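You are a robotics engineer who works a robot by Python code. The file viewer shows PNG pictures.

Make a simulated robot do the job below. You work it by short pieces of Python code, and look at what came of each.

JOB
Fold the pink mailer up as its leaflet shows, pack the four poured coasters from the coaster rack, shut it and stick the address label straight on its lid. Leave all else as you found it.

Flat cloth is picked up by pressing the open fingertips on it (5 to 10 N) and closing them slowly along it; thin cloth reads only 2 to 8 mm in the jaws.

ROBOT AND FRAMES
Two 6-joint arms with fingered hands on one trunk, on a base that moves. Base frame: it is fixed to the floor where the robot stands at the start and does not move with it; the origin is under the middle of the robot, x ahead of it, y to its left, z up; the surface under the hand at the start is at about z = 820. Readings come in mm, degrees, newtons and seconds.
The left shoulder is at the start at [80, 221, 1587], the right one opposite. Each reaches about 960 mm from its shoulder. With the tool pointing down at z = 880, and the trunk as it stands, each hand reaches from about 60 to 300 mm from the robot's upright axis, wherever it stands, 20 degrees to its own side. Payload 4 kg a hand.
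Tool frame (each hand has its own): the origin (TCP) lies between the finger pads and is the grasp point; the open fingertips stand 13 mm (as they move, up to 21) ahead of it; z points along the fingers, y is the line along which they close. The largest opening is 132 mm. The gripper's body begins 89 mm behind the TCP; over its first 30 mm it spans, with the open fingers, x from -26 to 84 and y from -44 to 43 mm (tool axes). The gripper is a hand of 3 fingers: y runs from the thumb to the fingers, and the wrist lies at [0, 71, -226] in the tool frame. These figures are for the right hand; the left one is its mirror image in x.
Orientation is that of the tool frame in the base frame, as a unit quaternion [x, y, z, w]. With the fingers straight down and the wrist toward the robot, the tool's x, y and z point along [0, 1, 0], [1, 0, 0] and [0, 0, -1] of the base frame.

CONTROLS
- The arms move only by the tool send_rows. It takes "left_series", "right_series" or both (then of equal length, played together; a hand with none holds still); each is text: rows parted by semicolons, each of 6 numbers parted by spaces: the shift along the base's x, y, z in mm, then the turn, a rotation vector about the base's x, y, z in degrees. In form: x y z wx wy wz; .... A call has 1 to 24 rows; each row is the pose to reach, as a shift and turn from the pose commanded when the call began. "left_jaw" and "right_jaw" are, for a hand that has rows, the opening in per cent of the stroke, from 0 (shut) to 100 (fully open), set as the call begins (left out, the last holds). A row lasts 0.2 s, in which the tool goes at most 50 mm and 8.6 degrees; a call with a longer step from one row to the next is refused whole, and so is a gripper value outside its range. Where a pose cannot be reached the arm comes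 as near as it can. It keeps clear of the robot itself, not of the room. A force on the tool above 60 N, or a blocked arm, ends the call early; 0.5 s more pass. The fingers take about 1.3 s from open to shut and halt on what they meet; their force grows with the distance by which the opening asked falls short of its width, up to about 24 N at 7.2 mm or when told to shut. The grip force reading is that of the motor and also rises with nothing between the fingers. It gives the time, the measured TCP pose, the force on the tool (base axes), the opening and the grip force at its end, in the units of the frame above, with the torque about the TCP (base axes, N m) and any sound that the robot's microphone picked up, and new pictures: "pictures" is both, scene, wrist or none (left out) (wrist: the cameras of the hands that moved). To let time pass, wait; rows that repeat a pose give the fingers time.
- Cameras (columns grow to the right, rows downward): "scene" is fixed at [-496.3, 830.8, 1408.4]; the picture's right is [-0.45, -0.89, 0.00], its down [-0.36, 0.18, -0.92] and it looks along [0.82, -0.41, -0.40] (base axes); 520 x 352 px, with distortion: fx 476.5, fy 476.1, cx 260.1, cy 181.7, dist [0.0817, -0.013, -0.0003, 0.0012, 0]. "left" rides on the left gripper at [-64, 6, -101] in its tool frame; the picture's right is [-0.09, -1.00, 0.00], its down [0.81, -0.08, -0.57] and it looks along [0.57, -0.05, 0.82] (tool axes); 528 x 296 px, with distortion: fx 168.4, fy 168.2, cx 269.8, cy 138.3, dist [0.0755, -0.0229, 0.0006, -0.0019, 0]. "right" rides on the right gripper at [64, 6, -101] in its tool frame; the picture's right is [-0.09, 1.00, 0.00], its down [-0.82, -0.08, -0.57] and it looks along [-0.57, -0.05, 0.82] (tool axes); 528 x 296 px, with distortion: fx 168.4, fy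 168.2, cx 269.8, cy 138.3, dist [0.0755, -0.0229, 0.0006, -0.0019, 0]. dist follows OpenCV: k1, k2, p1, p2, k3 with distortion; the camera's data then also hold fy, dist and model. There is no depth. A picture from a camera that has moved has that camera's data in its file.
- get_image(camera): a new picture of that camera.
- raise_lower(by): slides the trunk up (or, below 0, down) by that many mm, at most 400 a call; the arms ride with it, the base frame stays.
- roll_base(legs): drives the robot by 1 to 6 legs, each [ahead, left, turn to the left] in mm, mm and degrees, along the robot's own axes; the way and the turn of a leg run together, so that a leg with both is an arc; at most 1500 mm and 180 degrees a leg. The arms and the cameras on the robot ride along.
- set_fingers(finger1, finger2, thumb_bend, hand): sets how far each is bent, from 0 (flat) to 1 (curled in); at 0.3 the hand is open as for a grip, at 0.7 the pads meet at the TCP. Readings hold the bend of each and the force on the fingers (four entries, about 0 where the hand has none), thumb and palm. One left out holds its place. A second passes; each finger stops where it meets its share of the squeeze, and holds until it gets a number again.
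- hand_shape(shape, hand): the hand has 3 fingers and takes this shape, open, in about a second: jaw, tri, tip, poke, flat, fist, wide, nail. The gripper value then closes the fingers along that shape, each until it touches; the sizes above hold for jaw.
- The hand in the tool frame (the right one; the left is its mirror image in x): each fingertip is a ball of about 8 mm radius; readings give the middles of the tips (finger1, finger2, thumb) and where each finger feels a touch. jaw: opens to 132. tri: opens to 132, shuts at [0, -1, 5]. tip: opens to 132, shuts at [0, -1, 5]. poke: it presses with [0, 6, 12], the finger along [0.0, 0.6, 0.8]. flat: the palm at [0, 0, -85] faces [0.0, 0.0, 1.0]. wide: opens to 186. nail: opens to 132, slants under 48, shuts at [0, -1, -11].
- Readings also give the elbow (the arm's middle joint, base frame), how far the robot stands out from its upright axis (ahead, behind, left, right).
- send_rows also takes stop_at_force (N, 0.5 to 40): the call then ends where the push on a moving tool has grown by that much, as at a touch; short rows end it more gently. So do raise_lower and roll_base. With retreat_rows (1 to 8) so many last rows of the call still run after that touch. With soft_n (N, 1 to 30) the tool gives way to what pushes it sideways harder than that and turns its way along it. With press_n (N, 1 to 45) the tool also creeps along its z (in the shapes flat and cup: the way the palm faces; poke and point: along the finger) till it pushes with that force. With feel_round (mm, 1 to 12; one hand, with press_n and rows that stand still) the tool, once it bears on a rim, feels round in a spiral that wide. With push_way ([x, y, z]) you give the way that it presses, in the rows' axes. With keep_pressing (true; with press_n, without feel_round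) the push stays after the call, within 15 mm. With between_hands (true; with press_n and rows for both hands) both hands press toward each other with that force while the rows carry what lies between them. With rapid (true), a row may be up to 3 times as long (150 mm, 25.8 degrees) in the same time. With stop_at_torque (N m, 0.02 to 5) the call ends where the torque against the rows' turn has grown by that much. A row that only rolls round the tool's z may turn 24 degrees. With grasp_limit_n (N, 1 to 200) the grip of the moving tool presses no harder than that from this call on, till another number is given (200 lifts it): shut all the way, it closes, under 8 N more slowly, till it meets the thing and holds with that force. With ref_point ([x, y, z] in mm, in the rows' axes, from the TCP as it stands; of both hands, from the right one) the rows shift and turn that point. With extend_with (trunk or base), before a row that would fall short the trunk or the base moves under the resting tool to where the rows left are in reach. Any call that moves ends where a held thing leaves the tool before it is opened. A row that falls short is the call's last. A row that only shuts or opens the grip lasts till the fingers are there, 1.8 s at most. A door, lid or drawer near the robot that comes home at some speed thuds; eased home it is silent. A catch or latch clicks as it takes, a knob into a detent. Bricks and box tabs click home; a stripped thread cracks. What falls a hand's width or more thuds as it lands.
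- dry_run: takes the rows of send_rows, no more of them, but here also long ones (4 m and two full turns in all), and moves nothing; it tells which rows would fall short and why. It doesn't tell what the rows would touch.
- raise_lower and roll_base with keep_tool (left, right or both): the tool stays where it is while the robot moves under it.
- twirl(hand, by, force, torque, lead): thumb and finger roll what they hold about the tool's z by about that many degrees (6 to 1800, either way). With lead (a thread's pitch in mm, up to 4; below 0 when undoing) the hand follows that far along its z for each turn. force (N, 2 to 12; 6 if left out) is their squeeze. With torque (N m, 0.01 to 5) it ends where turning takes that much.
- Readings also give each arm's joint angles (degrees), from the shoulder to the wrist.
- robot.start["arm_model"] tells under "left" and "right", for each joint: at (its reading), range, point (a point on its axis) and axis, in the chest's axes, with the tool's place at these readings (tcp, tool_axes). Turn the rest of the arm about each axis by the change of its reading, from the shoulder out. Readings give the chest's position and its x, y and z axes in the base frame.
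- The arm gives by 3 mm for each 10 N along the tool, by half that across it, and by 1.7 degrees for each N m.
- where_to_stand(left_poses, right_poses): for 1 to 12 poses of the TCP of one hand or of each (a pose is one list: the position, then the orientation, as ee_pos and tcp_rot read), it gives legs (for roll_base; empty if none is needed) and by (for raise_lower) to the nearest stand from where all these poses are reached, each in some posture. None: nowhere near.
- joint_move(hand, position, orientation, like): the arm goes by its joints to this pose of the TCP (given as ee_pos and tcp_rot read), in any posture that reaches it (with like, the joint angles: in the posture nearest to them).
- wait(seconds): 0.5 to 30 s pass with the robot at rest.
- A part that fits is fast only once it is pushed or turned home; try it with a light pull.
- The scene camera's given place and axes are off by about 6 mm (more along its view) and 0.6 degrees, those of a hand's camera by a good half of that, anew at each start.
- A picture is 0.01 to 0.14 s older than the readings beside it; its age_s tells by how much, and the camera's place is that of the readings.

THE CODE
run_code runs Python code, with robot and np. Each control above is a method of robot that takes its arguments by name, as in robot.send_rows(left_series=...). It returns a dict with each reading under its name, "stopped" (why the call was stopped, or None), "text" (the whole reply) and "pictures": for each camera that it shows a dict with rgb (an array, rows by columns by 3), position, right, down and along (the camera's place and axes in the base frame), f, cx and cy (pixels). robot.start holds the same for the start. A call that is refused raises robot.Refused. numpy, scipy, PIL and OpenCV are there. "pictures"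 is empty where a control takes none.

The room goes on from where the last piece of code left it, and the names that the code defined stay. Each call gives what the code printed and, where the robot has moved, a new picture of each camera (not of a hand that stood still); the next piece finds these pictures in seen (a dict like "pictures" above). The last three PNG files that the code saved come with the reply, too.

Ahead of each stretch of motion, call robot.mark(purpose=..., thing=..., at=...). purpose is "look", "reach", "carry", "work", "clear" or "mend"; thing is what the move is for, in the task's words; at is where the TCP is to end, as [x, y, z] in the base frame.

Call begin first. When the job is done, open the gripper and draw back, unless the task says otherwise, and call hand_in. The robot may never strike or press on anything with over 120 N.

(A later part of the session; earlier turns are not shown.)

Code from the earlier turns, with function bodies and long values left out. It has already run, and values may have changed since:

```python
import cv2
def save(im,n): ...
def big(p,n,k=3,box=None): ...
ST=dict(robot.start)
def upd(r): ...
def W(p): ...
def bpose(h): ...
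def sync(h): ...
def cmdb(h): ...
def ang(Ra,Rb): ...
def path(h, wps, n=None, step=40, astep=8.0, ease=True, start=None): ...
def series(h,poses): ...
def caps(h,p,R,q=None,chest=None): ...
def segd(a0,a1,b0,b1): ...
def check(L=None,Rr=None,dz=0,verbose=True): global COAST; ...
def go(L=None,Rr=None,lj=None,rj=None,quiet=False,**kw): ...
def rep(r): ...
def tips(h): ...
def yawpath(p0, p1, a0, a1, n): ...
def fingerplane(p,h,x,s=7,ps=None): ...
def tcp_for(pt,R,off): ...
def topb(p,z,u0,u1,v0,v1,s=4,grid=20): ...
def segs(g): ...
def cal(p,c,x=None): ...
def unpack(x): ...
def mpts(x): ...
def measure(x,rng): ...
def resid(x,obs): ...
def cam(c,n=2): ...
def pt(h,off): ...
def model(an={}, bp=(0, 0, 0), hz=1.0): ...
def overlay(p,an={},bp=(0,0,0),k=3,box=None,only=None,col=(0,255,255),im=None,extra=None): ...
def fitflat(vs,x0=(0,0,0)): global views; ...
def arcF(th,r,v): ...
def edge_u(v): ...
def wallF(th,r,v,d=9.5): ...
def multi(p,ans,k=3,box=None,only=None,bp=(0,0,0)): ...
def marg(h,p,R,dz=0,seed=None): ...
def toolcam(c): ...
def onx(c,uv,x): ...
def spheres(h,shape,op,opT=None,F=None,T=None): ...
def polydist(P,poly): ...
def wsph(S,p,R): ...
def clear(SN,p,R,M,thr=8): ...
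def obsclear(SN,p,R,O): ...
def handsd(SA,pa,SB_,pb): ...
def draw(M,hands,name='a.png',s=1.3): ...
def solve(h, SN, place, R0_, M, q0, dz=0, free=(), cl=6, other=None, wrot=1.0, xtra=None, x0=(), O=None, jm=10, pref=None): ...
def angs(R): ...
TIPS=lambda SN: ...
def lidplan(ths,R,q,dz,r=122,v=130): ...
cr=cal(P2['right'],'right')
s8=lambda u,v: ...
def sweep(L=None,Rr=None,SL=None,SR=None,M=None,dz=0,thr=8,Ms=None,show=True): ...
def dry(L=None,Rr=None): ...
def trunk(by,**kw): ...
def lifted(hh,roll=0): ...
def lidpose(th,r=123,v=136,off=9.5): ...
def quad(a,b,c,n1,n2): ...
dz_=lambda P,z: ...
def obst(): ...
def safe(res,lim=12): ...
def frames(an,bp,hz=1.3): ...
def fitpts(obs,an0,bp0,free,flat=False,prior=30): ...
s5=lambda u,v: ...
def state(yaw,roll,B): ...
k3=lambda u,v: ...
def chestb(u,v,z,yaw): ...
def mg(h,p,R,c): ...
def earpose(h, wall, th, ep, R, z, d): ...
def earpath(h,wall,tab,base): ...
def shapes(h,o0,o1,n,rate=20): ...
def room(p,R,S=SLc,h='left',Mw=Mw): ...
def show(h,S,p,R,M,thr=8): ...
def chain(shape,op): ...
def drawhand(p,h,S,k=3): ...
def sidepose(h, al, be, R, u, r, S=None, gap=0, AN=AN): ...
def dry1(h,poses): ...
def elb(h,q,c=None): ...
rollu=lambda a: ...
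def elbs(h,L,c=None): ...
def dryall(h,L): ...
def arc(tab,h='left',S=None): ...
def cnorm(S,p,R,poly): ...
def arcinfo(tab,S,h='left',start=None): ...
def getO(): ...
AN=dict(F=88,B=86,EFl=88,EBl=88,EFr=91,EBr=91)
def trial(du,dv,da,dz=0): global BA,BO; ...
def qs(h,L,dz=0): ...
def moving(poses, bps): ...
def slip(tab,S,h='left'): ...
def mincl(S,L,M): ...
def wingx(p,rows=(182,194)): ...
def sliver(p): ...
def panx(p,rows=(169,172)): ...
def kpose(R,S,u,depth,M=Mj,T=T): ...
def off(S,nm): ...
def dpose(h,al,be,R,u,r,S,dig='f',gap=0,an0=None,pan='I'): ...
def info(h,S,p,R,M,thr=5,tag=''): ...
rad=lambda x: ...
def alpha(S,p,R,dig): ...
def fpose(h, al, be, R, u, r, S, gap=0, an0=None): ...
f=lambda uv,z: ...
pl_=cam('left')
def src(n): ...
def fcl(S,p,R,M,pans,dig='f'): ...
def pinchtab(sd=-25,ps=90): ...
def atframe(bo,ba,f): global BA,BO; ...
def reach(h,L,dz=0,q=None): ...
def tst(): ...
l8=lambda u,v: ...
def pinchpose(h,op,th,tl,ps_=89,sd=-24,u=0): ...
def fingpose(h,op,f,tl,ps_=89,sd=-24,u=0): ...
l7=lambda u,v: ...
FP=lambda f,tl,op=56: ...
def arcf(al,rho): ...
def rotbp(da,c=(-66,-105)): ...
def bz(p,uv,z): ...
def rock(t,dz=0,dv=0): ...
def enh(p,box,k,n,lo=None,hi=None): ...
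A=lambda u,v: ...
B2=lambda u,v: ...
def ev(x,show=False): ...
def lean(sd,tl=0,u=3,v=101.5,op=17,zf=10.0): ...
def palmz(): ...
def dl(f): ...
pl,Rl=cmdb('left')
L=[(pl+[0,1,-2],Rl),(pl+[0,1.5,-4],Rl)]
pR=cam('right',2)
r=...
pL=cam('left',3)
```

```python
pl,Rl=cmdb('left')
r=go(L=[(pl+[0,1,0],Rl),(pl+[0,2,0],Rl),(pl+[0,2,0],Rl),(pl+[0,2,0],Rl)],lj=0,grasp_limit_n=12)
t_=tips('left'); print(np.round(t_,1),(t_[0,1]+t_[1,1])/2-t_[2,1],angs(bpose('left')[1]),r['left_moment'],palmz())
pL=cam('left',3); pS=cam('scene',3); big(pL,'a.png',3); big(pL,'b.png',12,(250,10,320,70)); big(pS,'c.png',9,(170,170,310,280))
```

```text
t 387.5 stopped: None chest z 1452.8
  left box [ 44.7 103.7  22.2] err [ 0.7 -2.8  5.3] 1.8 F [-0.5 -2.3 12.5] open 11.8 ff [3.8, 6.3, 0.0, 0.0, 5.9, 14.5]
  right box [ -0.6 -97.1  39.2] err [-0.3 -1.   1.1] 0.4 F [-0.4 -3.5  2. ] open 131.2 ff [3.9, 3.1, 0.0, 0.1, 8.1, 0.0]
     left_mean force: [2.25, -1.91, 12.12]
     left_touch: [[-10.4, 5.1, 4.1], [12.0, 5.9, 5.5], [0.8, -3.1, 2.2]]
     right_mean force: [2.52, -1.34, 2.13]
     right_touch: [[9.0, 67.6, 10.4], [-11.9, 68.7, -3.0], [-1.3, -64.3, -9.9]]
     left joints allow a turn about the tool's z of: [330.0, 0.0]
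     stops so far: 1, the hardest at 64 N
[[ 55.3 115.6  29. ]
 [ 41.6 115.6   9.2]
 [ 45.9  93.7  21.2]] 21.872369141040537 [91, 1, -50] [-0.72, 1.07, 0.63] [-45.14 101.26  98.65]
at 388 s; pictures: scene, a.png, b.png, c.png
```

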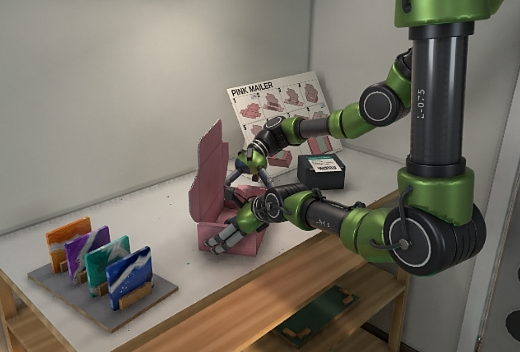

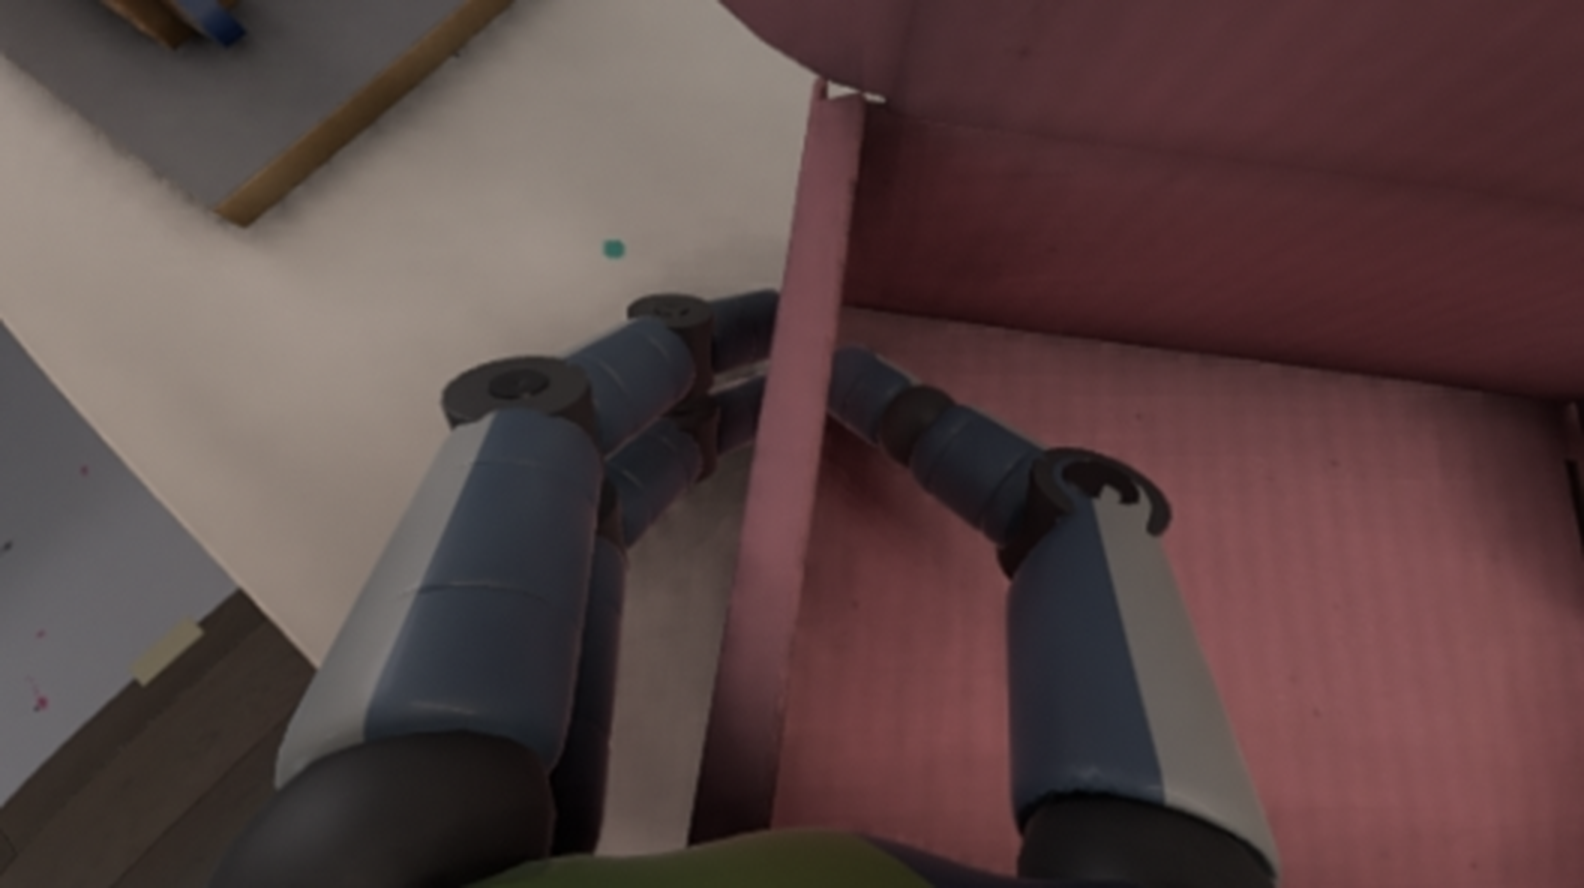

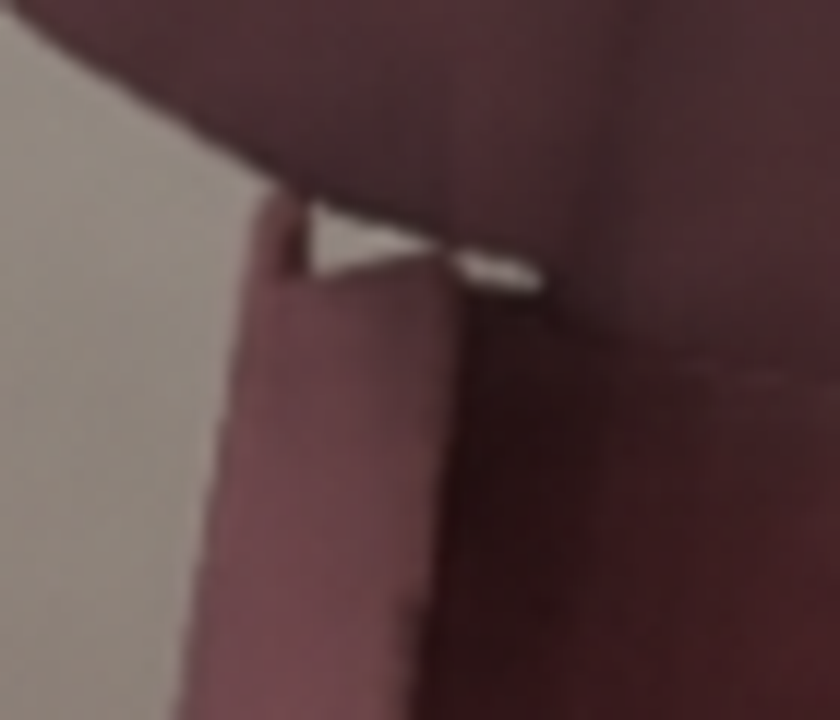

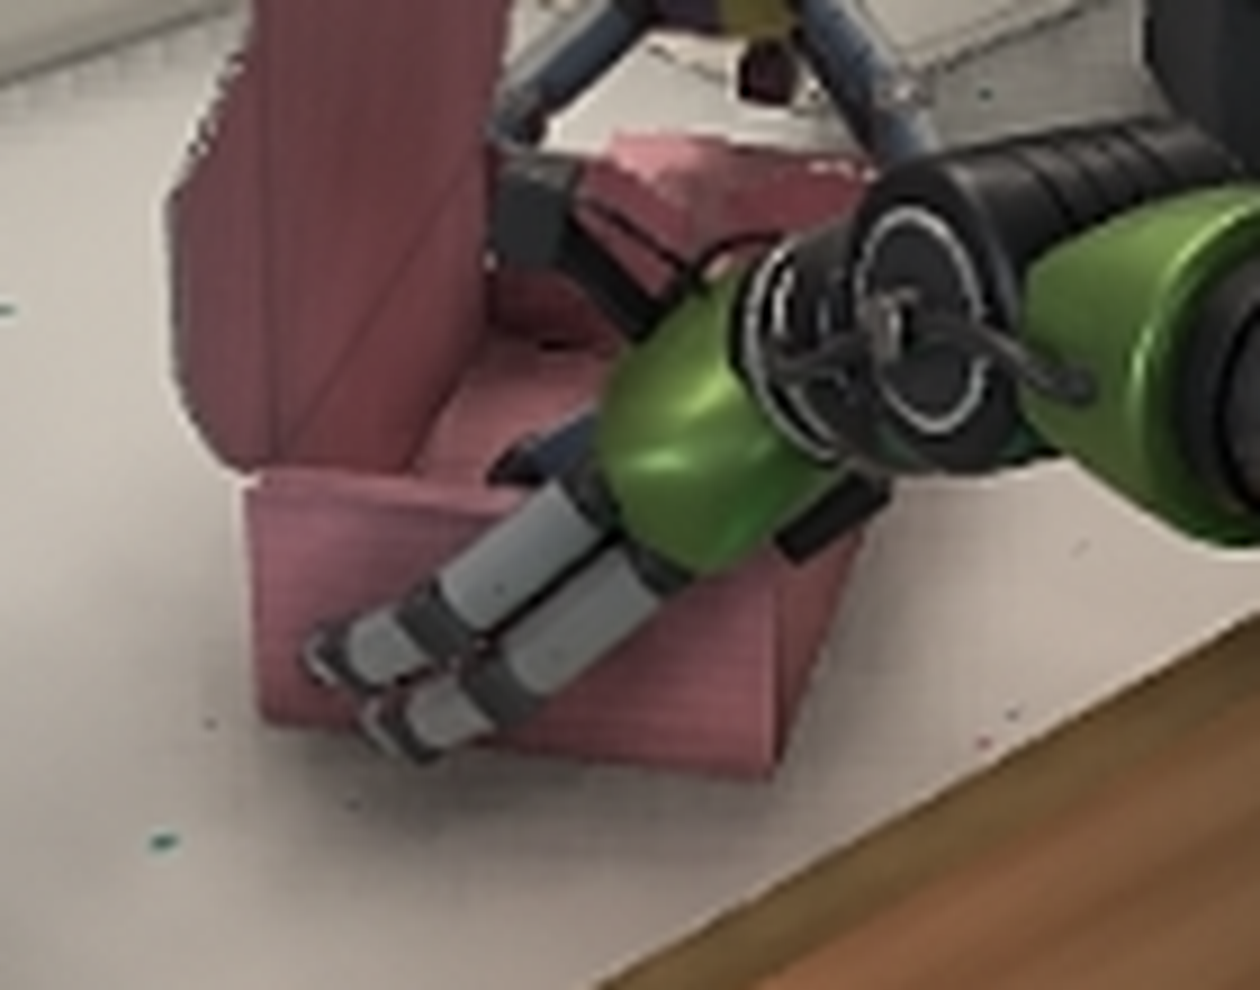

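```python
pg,Rq=cmdb('right')
robot.mark(purpose='work',thing='left inner wall of the mailer',at=W(cmdb('left')[0]).tolist())
r=go(Rr=[(pg,Rq)]*2,rj=82)
t_=tips('left'); print((t_[0,1]+t_[1,1])/2-t_[2,1],r['left_moment'],palmz())
pL=cam('left',3); big(pL,'a.png',12,(250,10,320,70))
pl,Rl=cmdb('left')
r=go(L=[(pl,Rl)]*3,lj=13)
t_=tips('left'); print((t_[0,1]+t_[1,1])/2-t_[2,1],r['left_moment'],palmz())
pL=cam('left',3); pR=cam('right',2); big(pL,'b.png',12,(250,10,320,70)); save(overlay(pR,dict(AN,F=90,B=90),only=['base','F','B']),'c.png')
```

```text
t 388.9 stopped: None chest z 1452.2
  left box [ 44.4 104.1  21.8] err [ 0.4 -2.4  4.9] 0.7 F [ 0.8 -0.1 10.4] open 11.1 ff [4.3, 5.5, 0.0, 0.0, 7.9, 6.1]
  right box [  0.4 -94.9  39.2] err [0.7 1.2 1.1] 0.1 F [ 0.7 -0.5  0.3] open 149.8 ff [0.1, 0.0, 0.0, 0.0, 0.0, 0.0]
     left_mean force: [1.05, -0.51, 11.55]
     left_touch: [[-11.5, 5.8, 3.6], [10.6, 5.7, 4.9], [-0.7, -3.1, 1.6]]
     right_mean force: [0.96, -0.74, 0.65]
     right joints allow a turn about the tool's z of: [20.0, -30.0]
     stops so far: 1, the hardest at 64 N
21.41895634033463 [-0.47, 0.52, 0.19] [-46.54 103.29  96.97]
t 391.3 stopped: None chest z 1452.8
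  left box [ 44.3 103.7  22.1] err [ 0.3 -2.8  5.2] 1.0 F [ 0.4 -1.2  1.9] open 18.4 ff [0.1, 1.0, 0.0, 0.0, 1.3, 2.2]
  right box [  0.7 -95.3  39. ] err [1.  0.8 0.9] 0.2 F [ 0.1 -0.3 -1.3] open 149.9 ff [0.0, 0.0, 0.1, 0.0, 0.1, 0.0]
     left_mean force: [1.06, -0.54, 2.22]
     left_touch: [-, [11.6, 7.6, 5.1], [0.0, -5.7, 3.0]]
     right_mean force: [-0.03, -0.1, 0.11]
     left joints allow a turn about the tool's z of: [330.0, 0.0]
     stops so far: 1, the hardest at 64 N
28.279607590270615 [-0.08, 0.15, 0.1] [-46.31 102.38  97.62]
at 391 s; pictures: scene, right, left, a.png, b.png, c.png
```

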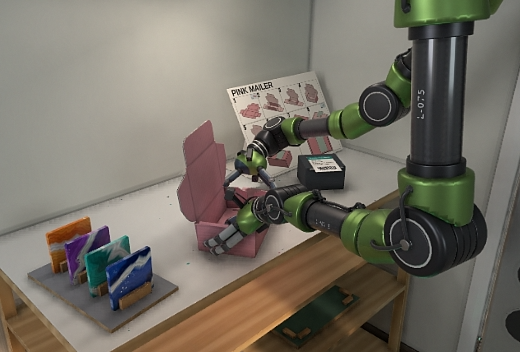

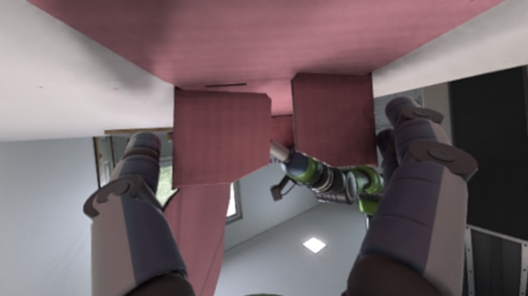

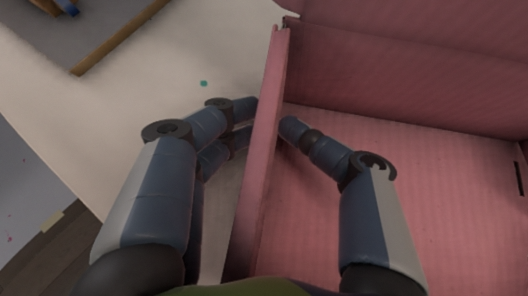

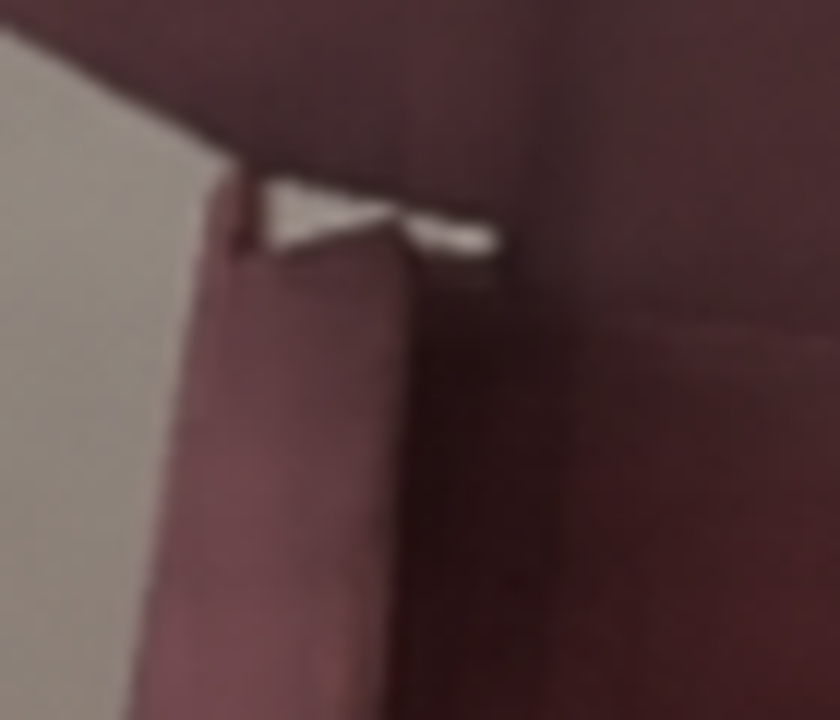

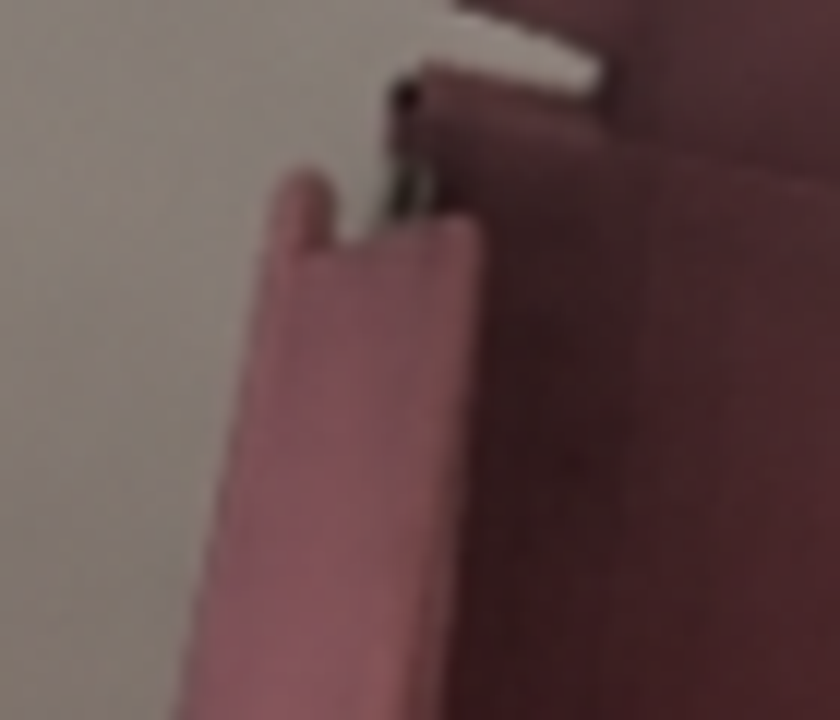

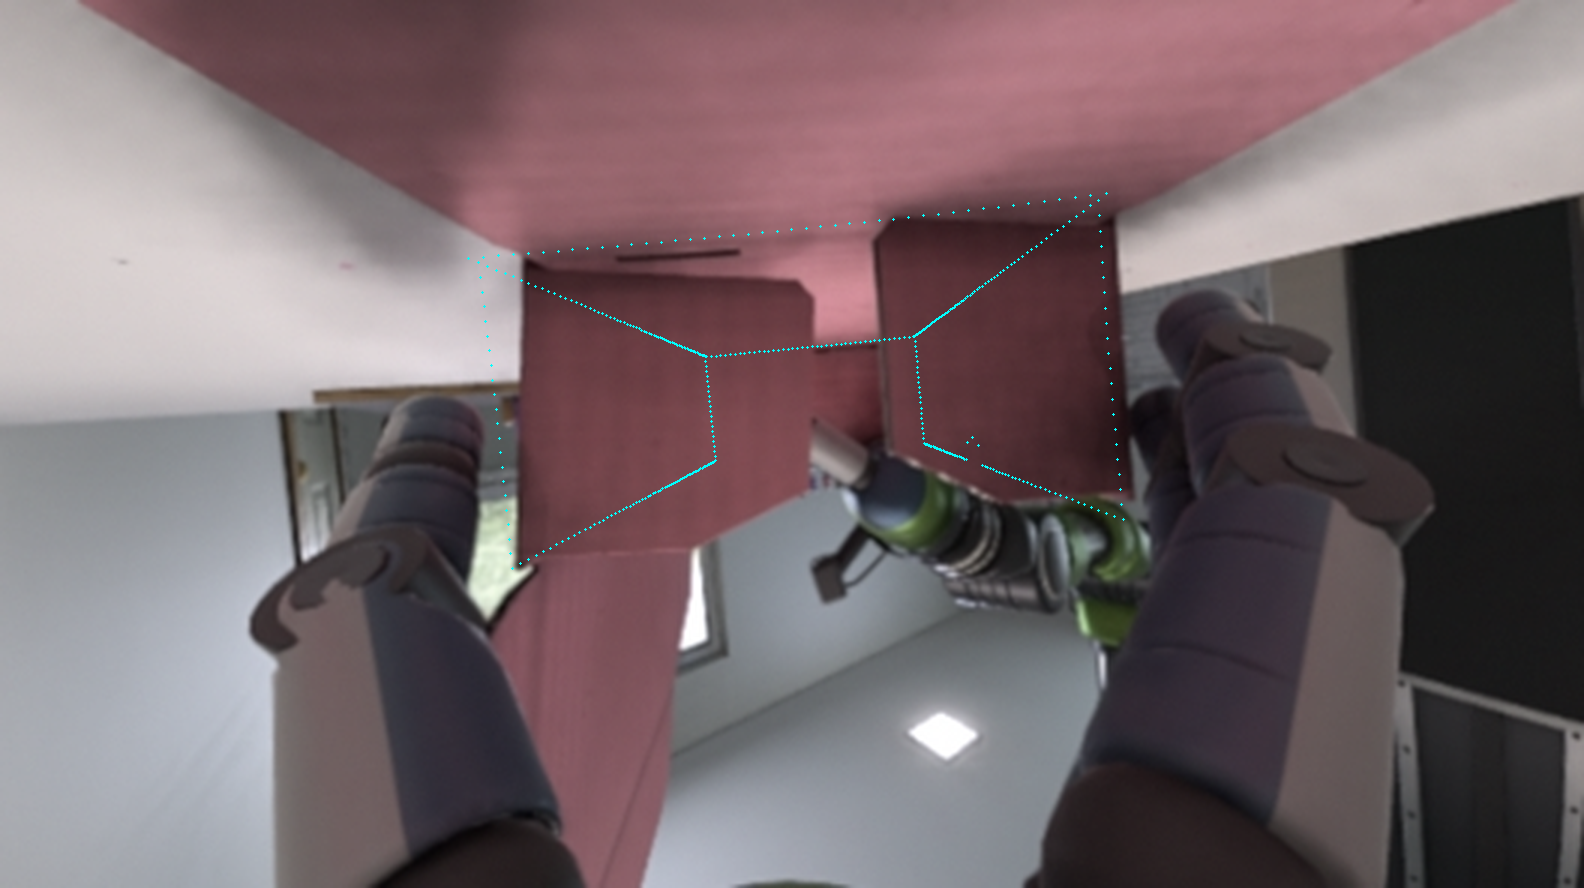

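```python
pS=cam('scene',4); pL=cam('left',4); pR=cam('right',4)
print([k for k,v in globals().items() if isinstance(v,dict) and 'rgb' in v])
g=robot.get_image(camera='scene'); print({k:v for k,v in g.items() if k not in('pictures',)})
big(pS,'a.png',7,(160,110,340,280)); big(pL,'b.png',3)
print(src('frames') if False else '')
```

```text
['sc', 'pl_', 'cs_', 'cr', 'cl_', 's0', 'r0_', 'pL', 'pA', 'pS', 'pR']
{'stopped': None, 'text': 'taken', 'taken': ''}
at 391 s; pictures: a.png, b.png
```

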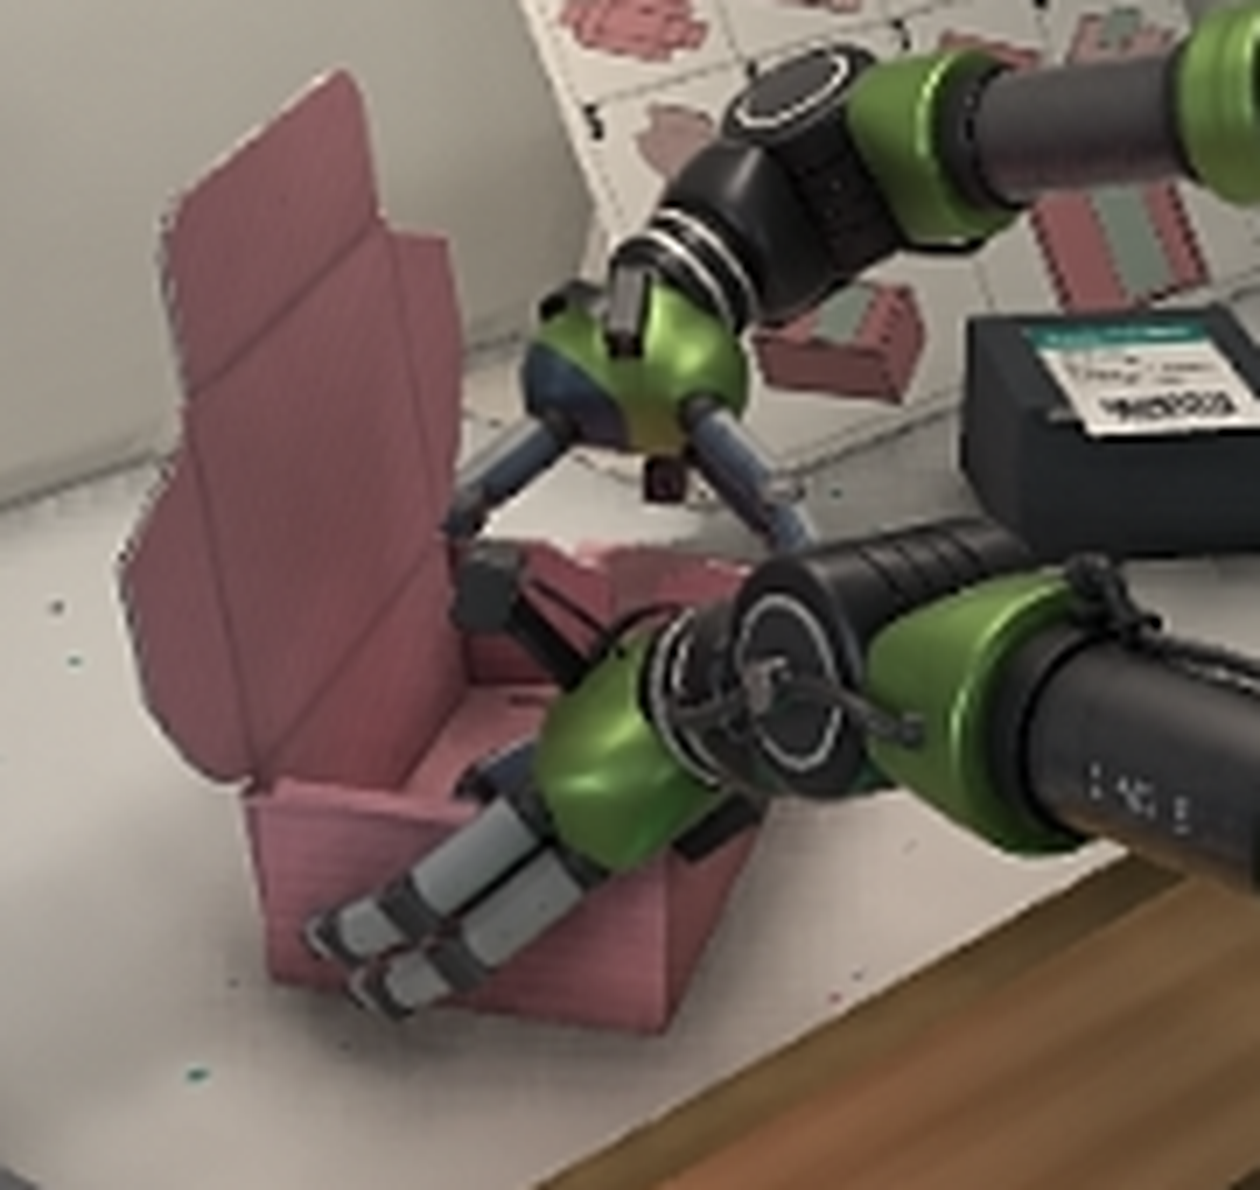

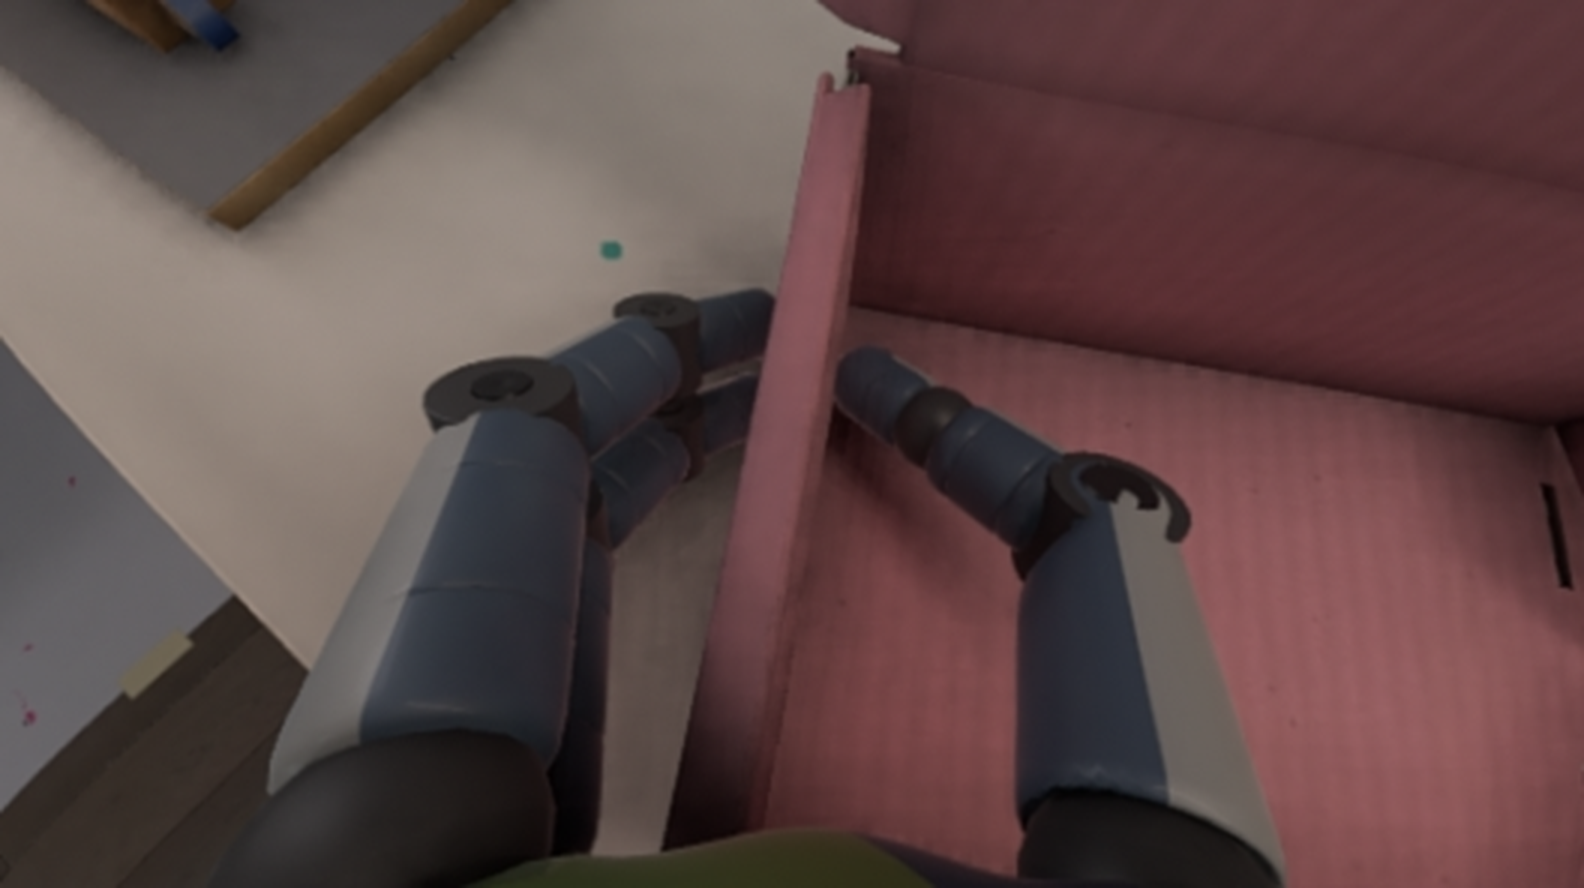

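```python
ims=[]
for k in ['sc','pl_','cs_','cr','cl_','s0','r0_','pA']:
    a=globals()[k]['rgb']; b_=np.zeros((352,528,3),np.uint8); b_[:a.shape[0],:a.shape[1]]=a; cv2.putText(b_,k,(5,345),0,0.7,(255,255,0),2); ims.append(b_)
save(np.vstack([np.hstack(ims[:3]),np.hstack(ims[3:6]),np.hstack(ims[6:]+[ims[0]*0])]),'a.png')
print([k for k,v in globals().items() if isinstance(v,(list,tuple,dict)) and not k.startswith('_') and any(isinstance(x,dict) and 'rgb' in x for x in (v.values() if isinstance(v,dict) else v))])
import os; print(sorted(os.listdir('.'))[:80])
```

```text
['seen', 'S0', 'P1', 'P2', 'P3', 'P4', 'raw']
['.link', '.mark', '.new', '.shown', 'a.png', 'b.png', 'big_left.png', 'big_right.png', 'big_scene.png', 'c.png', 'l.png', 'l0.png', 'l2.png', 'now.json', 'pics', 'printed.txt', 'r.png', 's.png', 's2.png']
at 391 s; pictures: a.png
```

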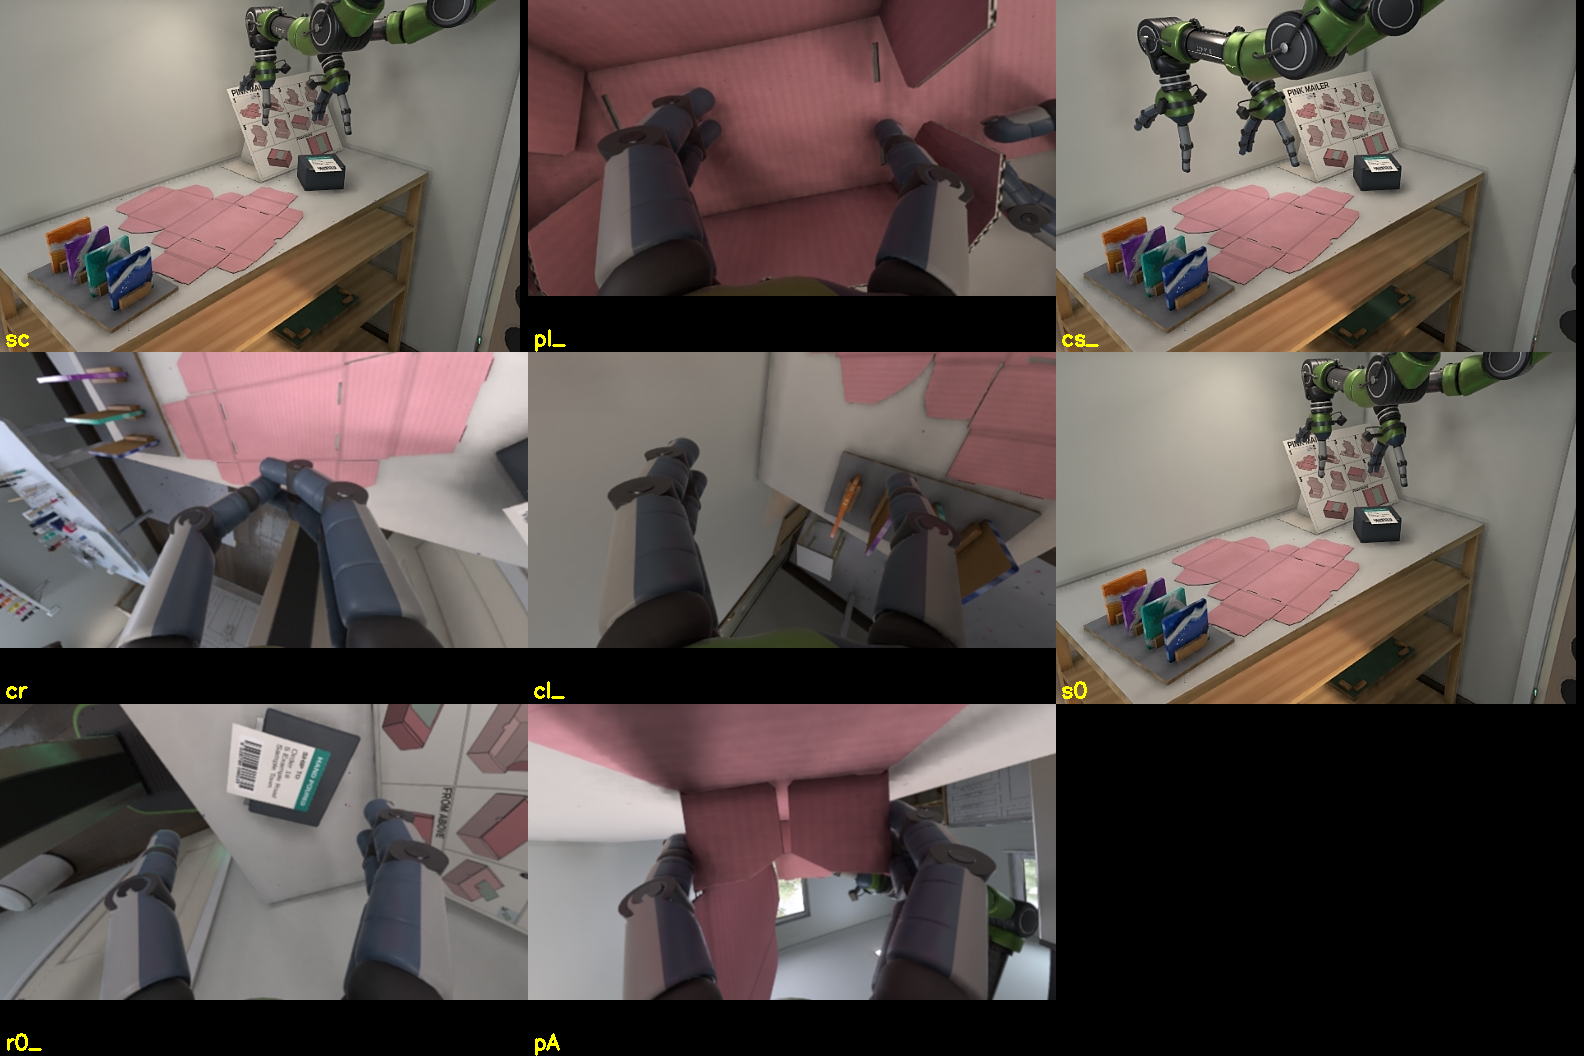

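```python
big(cr,'a.png',9,(320,0,500,130)); big(pl_,'b.png',12,(320,0,420,100))
ims=[]
for nm in ['S0','P1','P2','P3','P4']:
    v=globals()[nm]
    for k,x in (v.items() if isinstance(v,dict) else enumerate(v)):
        if isinstance(x,dict) and 'rgb' in x and k!='scene':
            a=x['rgb']; b_=np.zeros((300,528,3),np.uint8); b_[:min(300,a.shape[0]),:a.shape[1]]=a[:300]; cv2.putText(b_,nm+str(k),(5,290),0,0.7,(255,255,0),2); ims.append(b_)
while len(ims)%3: ims.append(ims[0]*0)
save(np.vstack([np.hstack(ims[i:i+3]) for i in range(0,len(ims),3)]),'c.png')
```

```text
at 391 s; pictures: a.png, b.png, c.png
```

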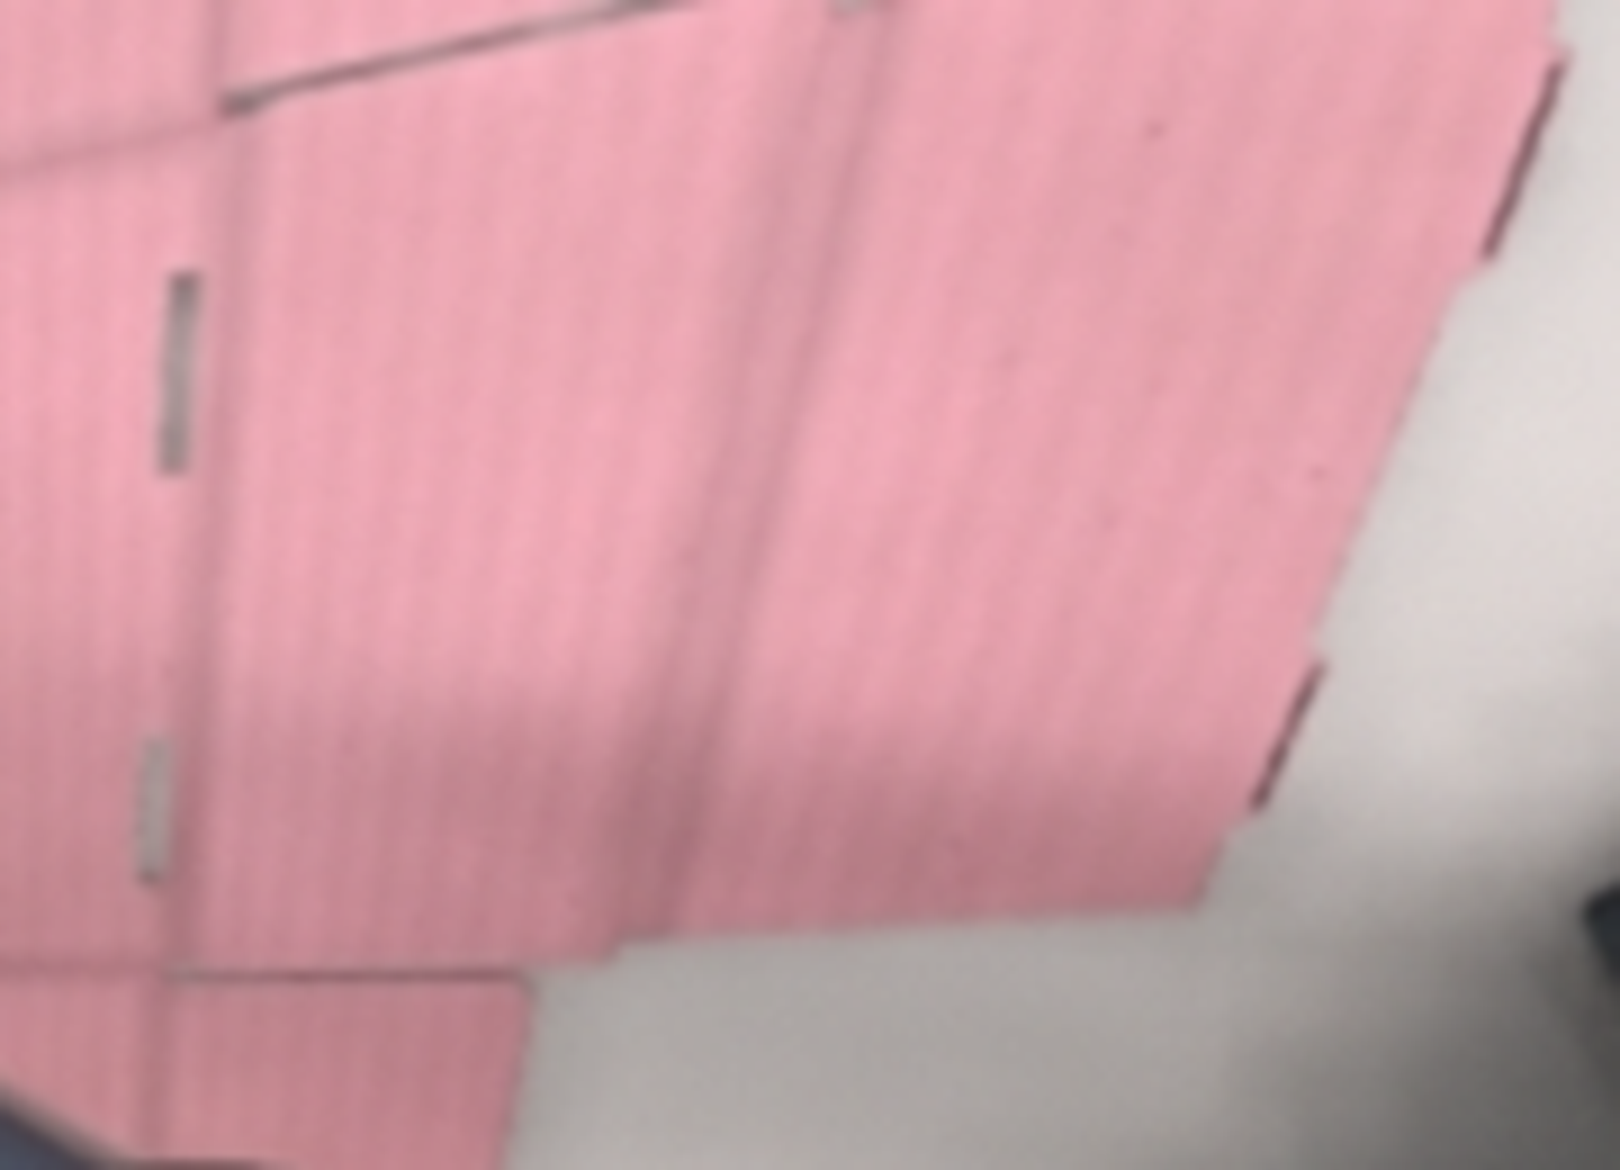

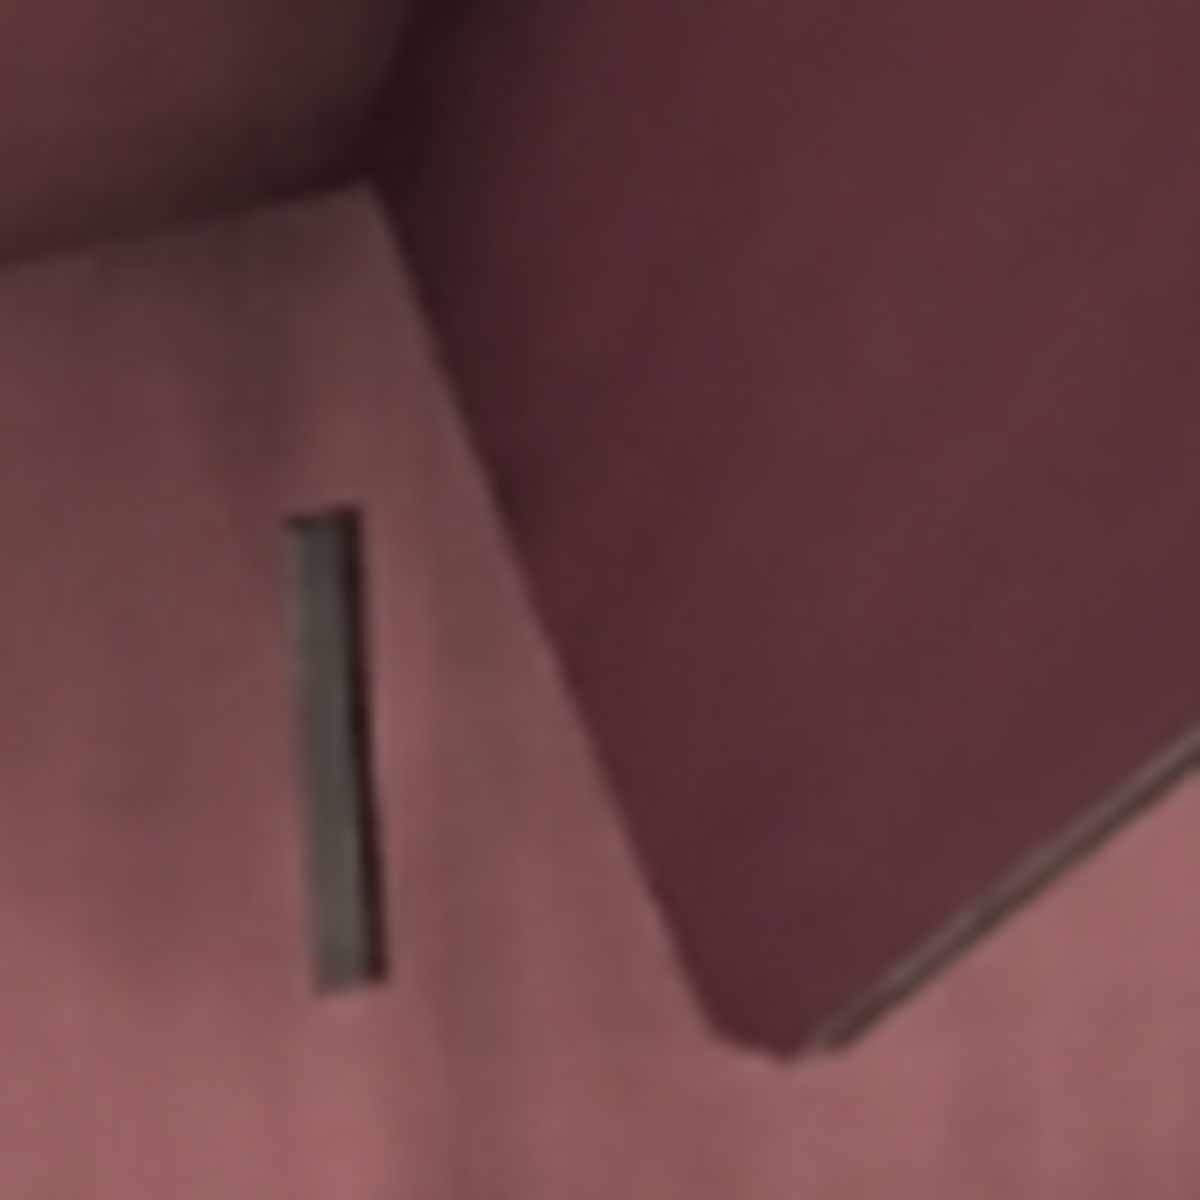

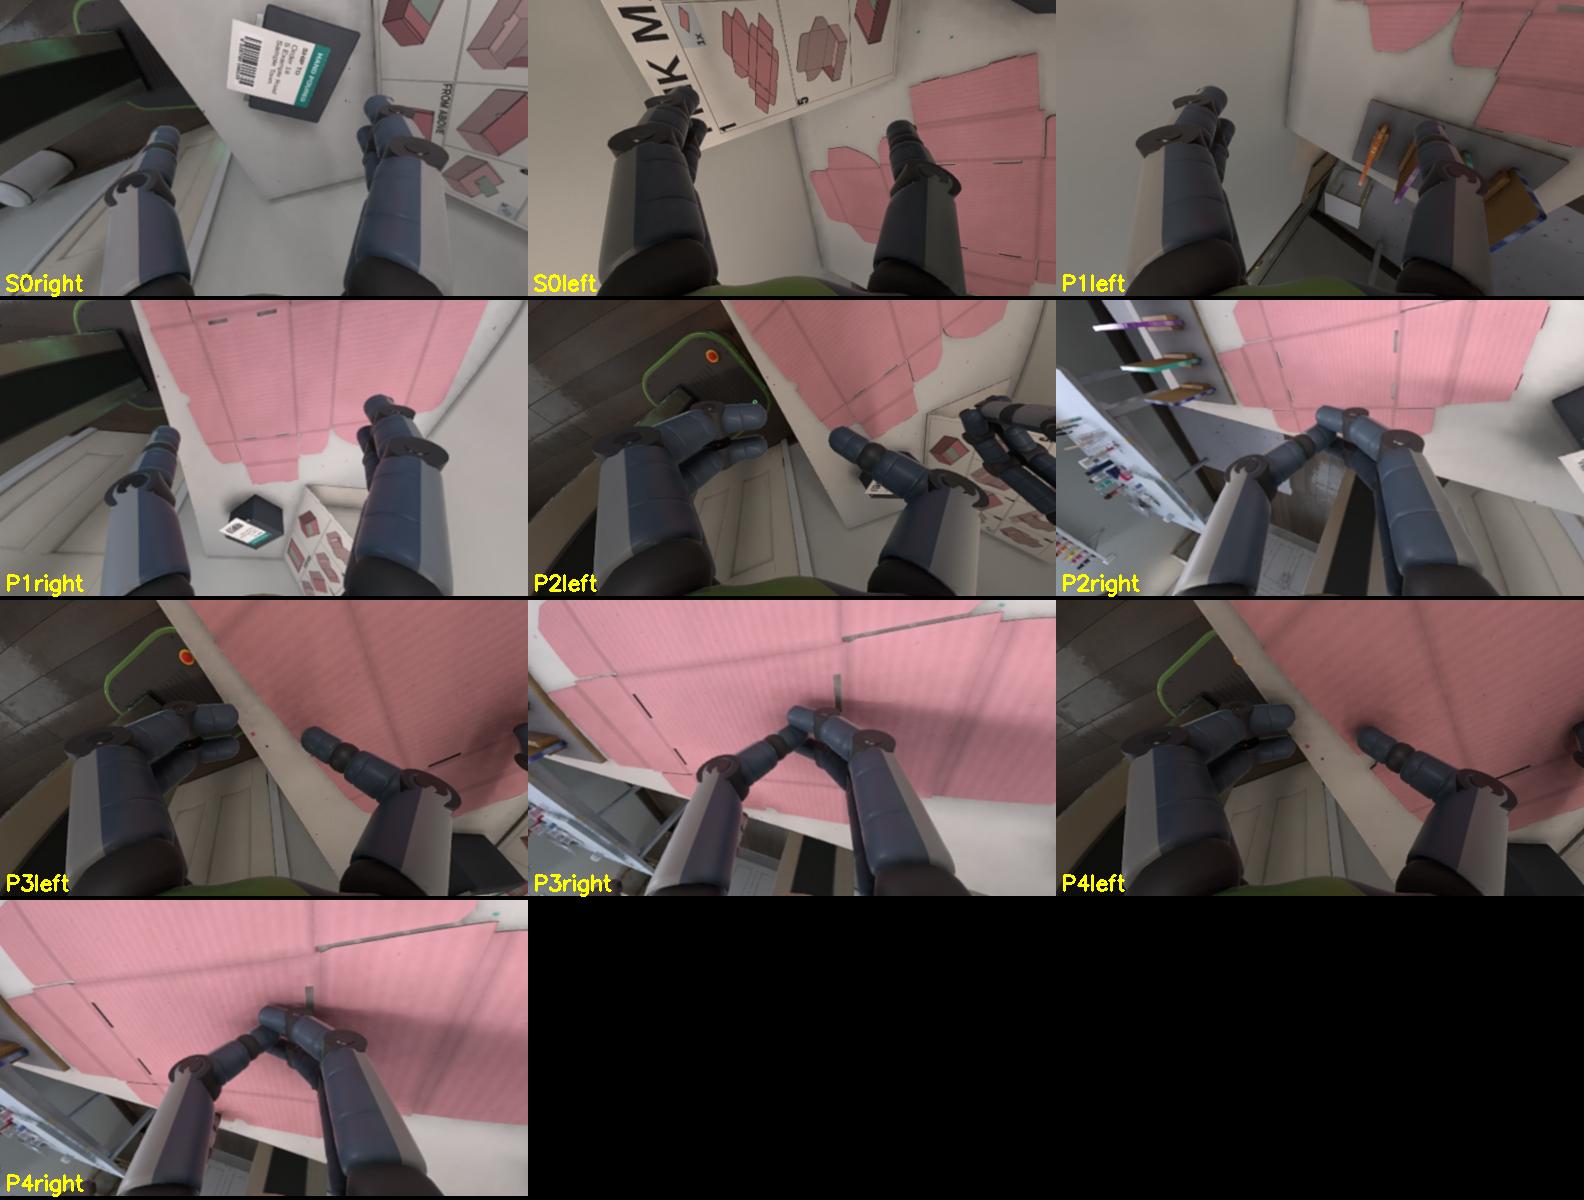

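```python
ps=cam('scene',3); pl=cam('left',3); pr=cam('right',3)
big(ps,'a.png',3); big(pl,'b.png',3); big(pr,'c.png',3)
rep(ST) if False else None
print(bpose('left')[0],bpose('right')[0]); print(tips('left'))
```

```text
[ 44.34820842 103.70497963  22.1       ] [  0.70905919 -95.34786424  39.        ]
[[ 55.08677655 117.82985719  28.67502764]
 [ 40.60137145 118.78220967   9.89801873]
 [ 46.16616948  90.02642584  21.07423988]]
at 391 s; pictures: a.png, b.png, c.png
```

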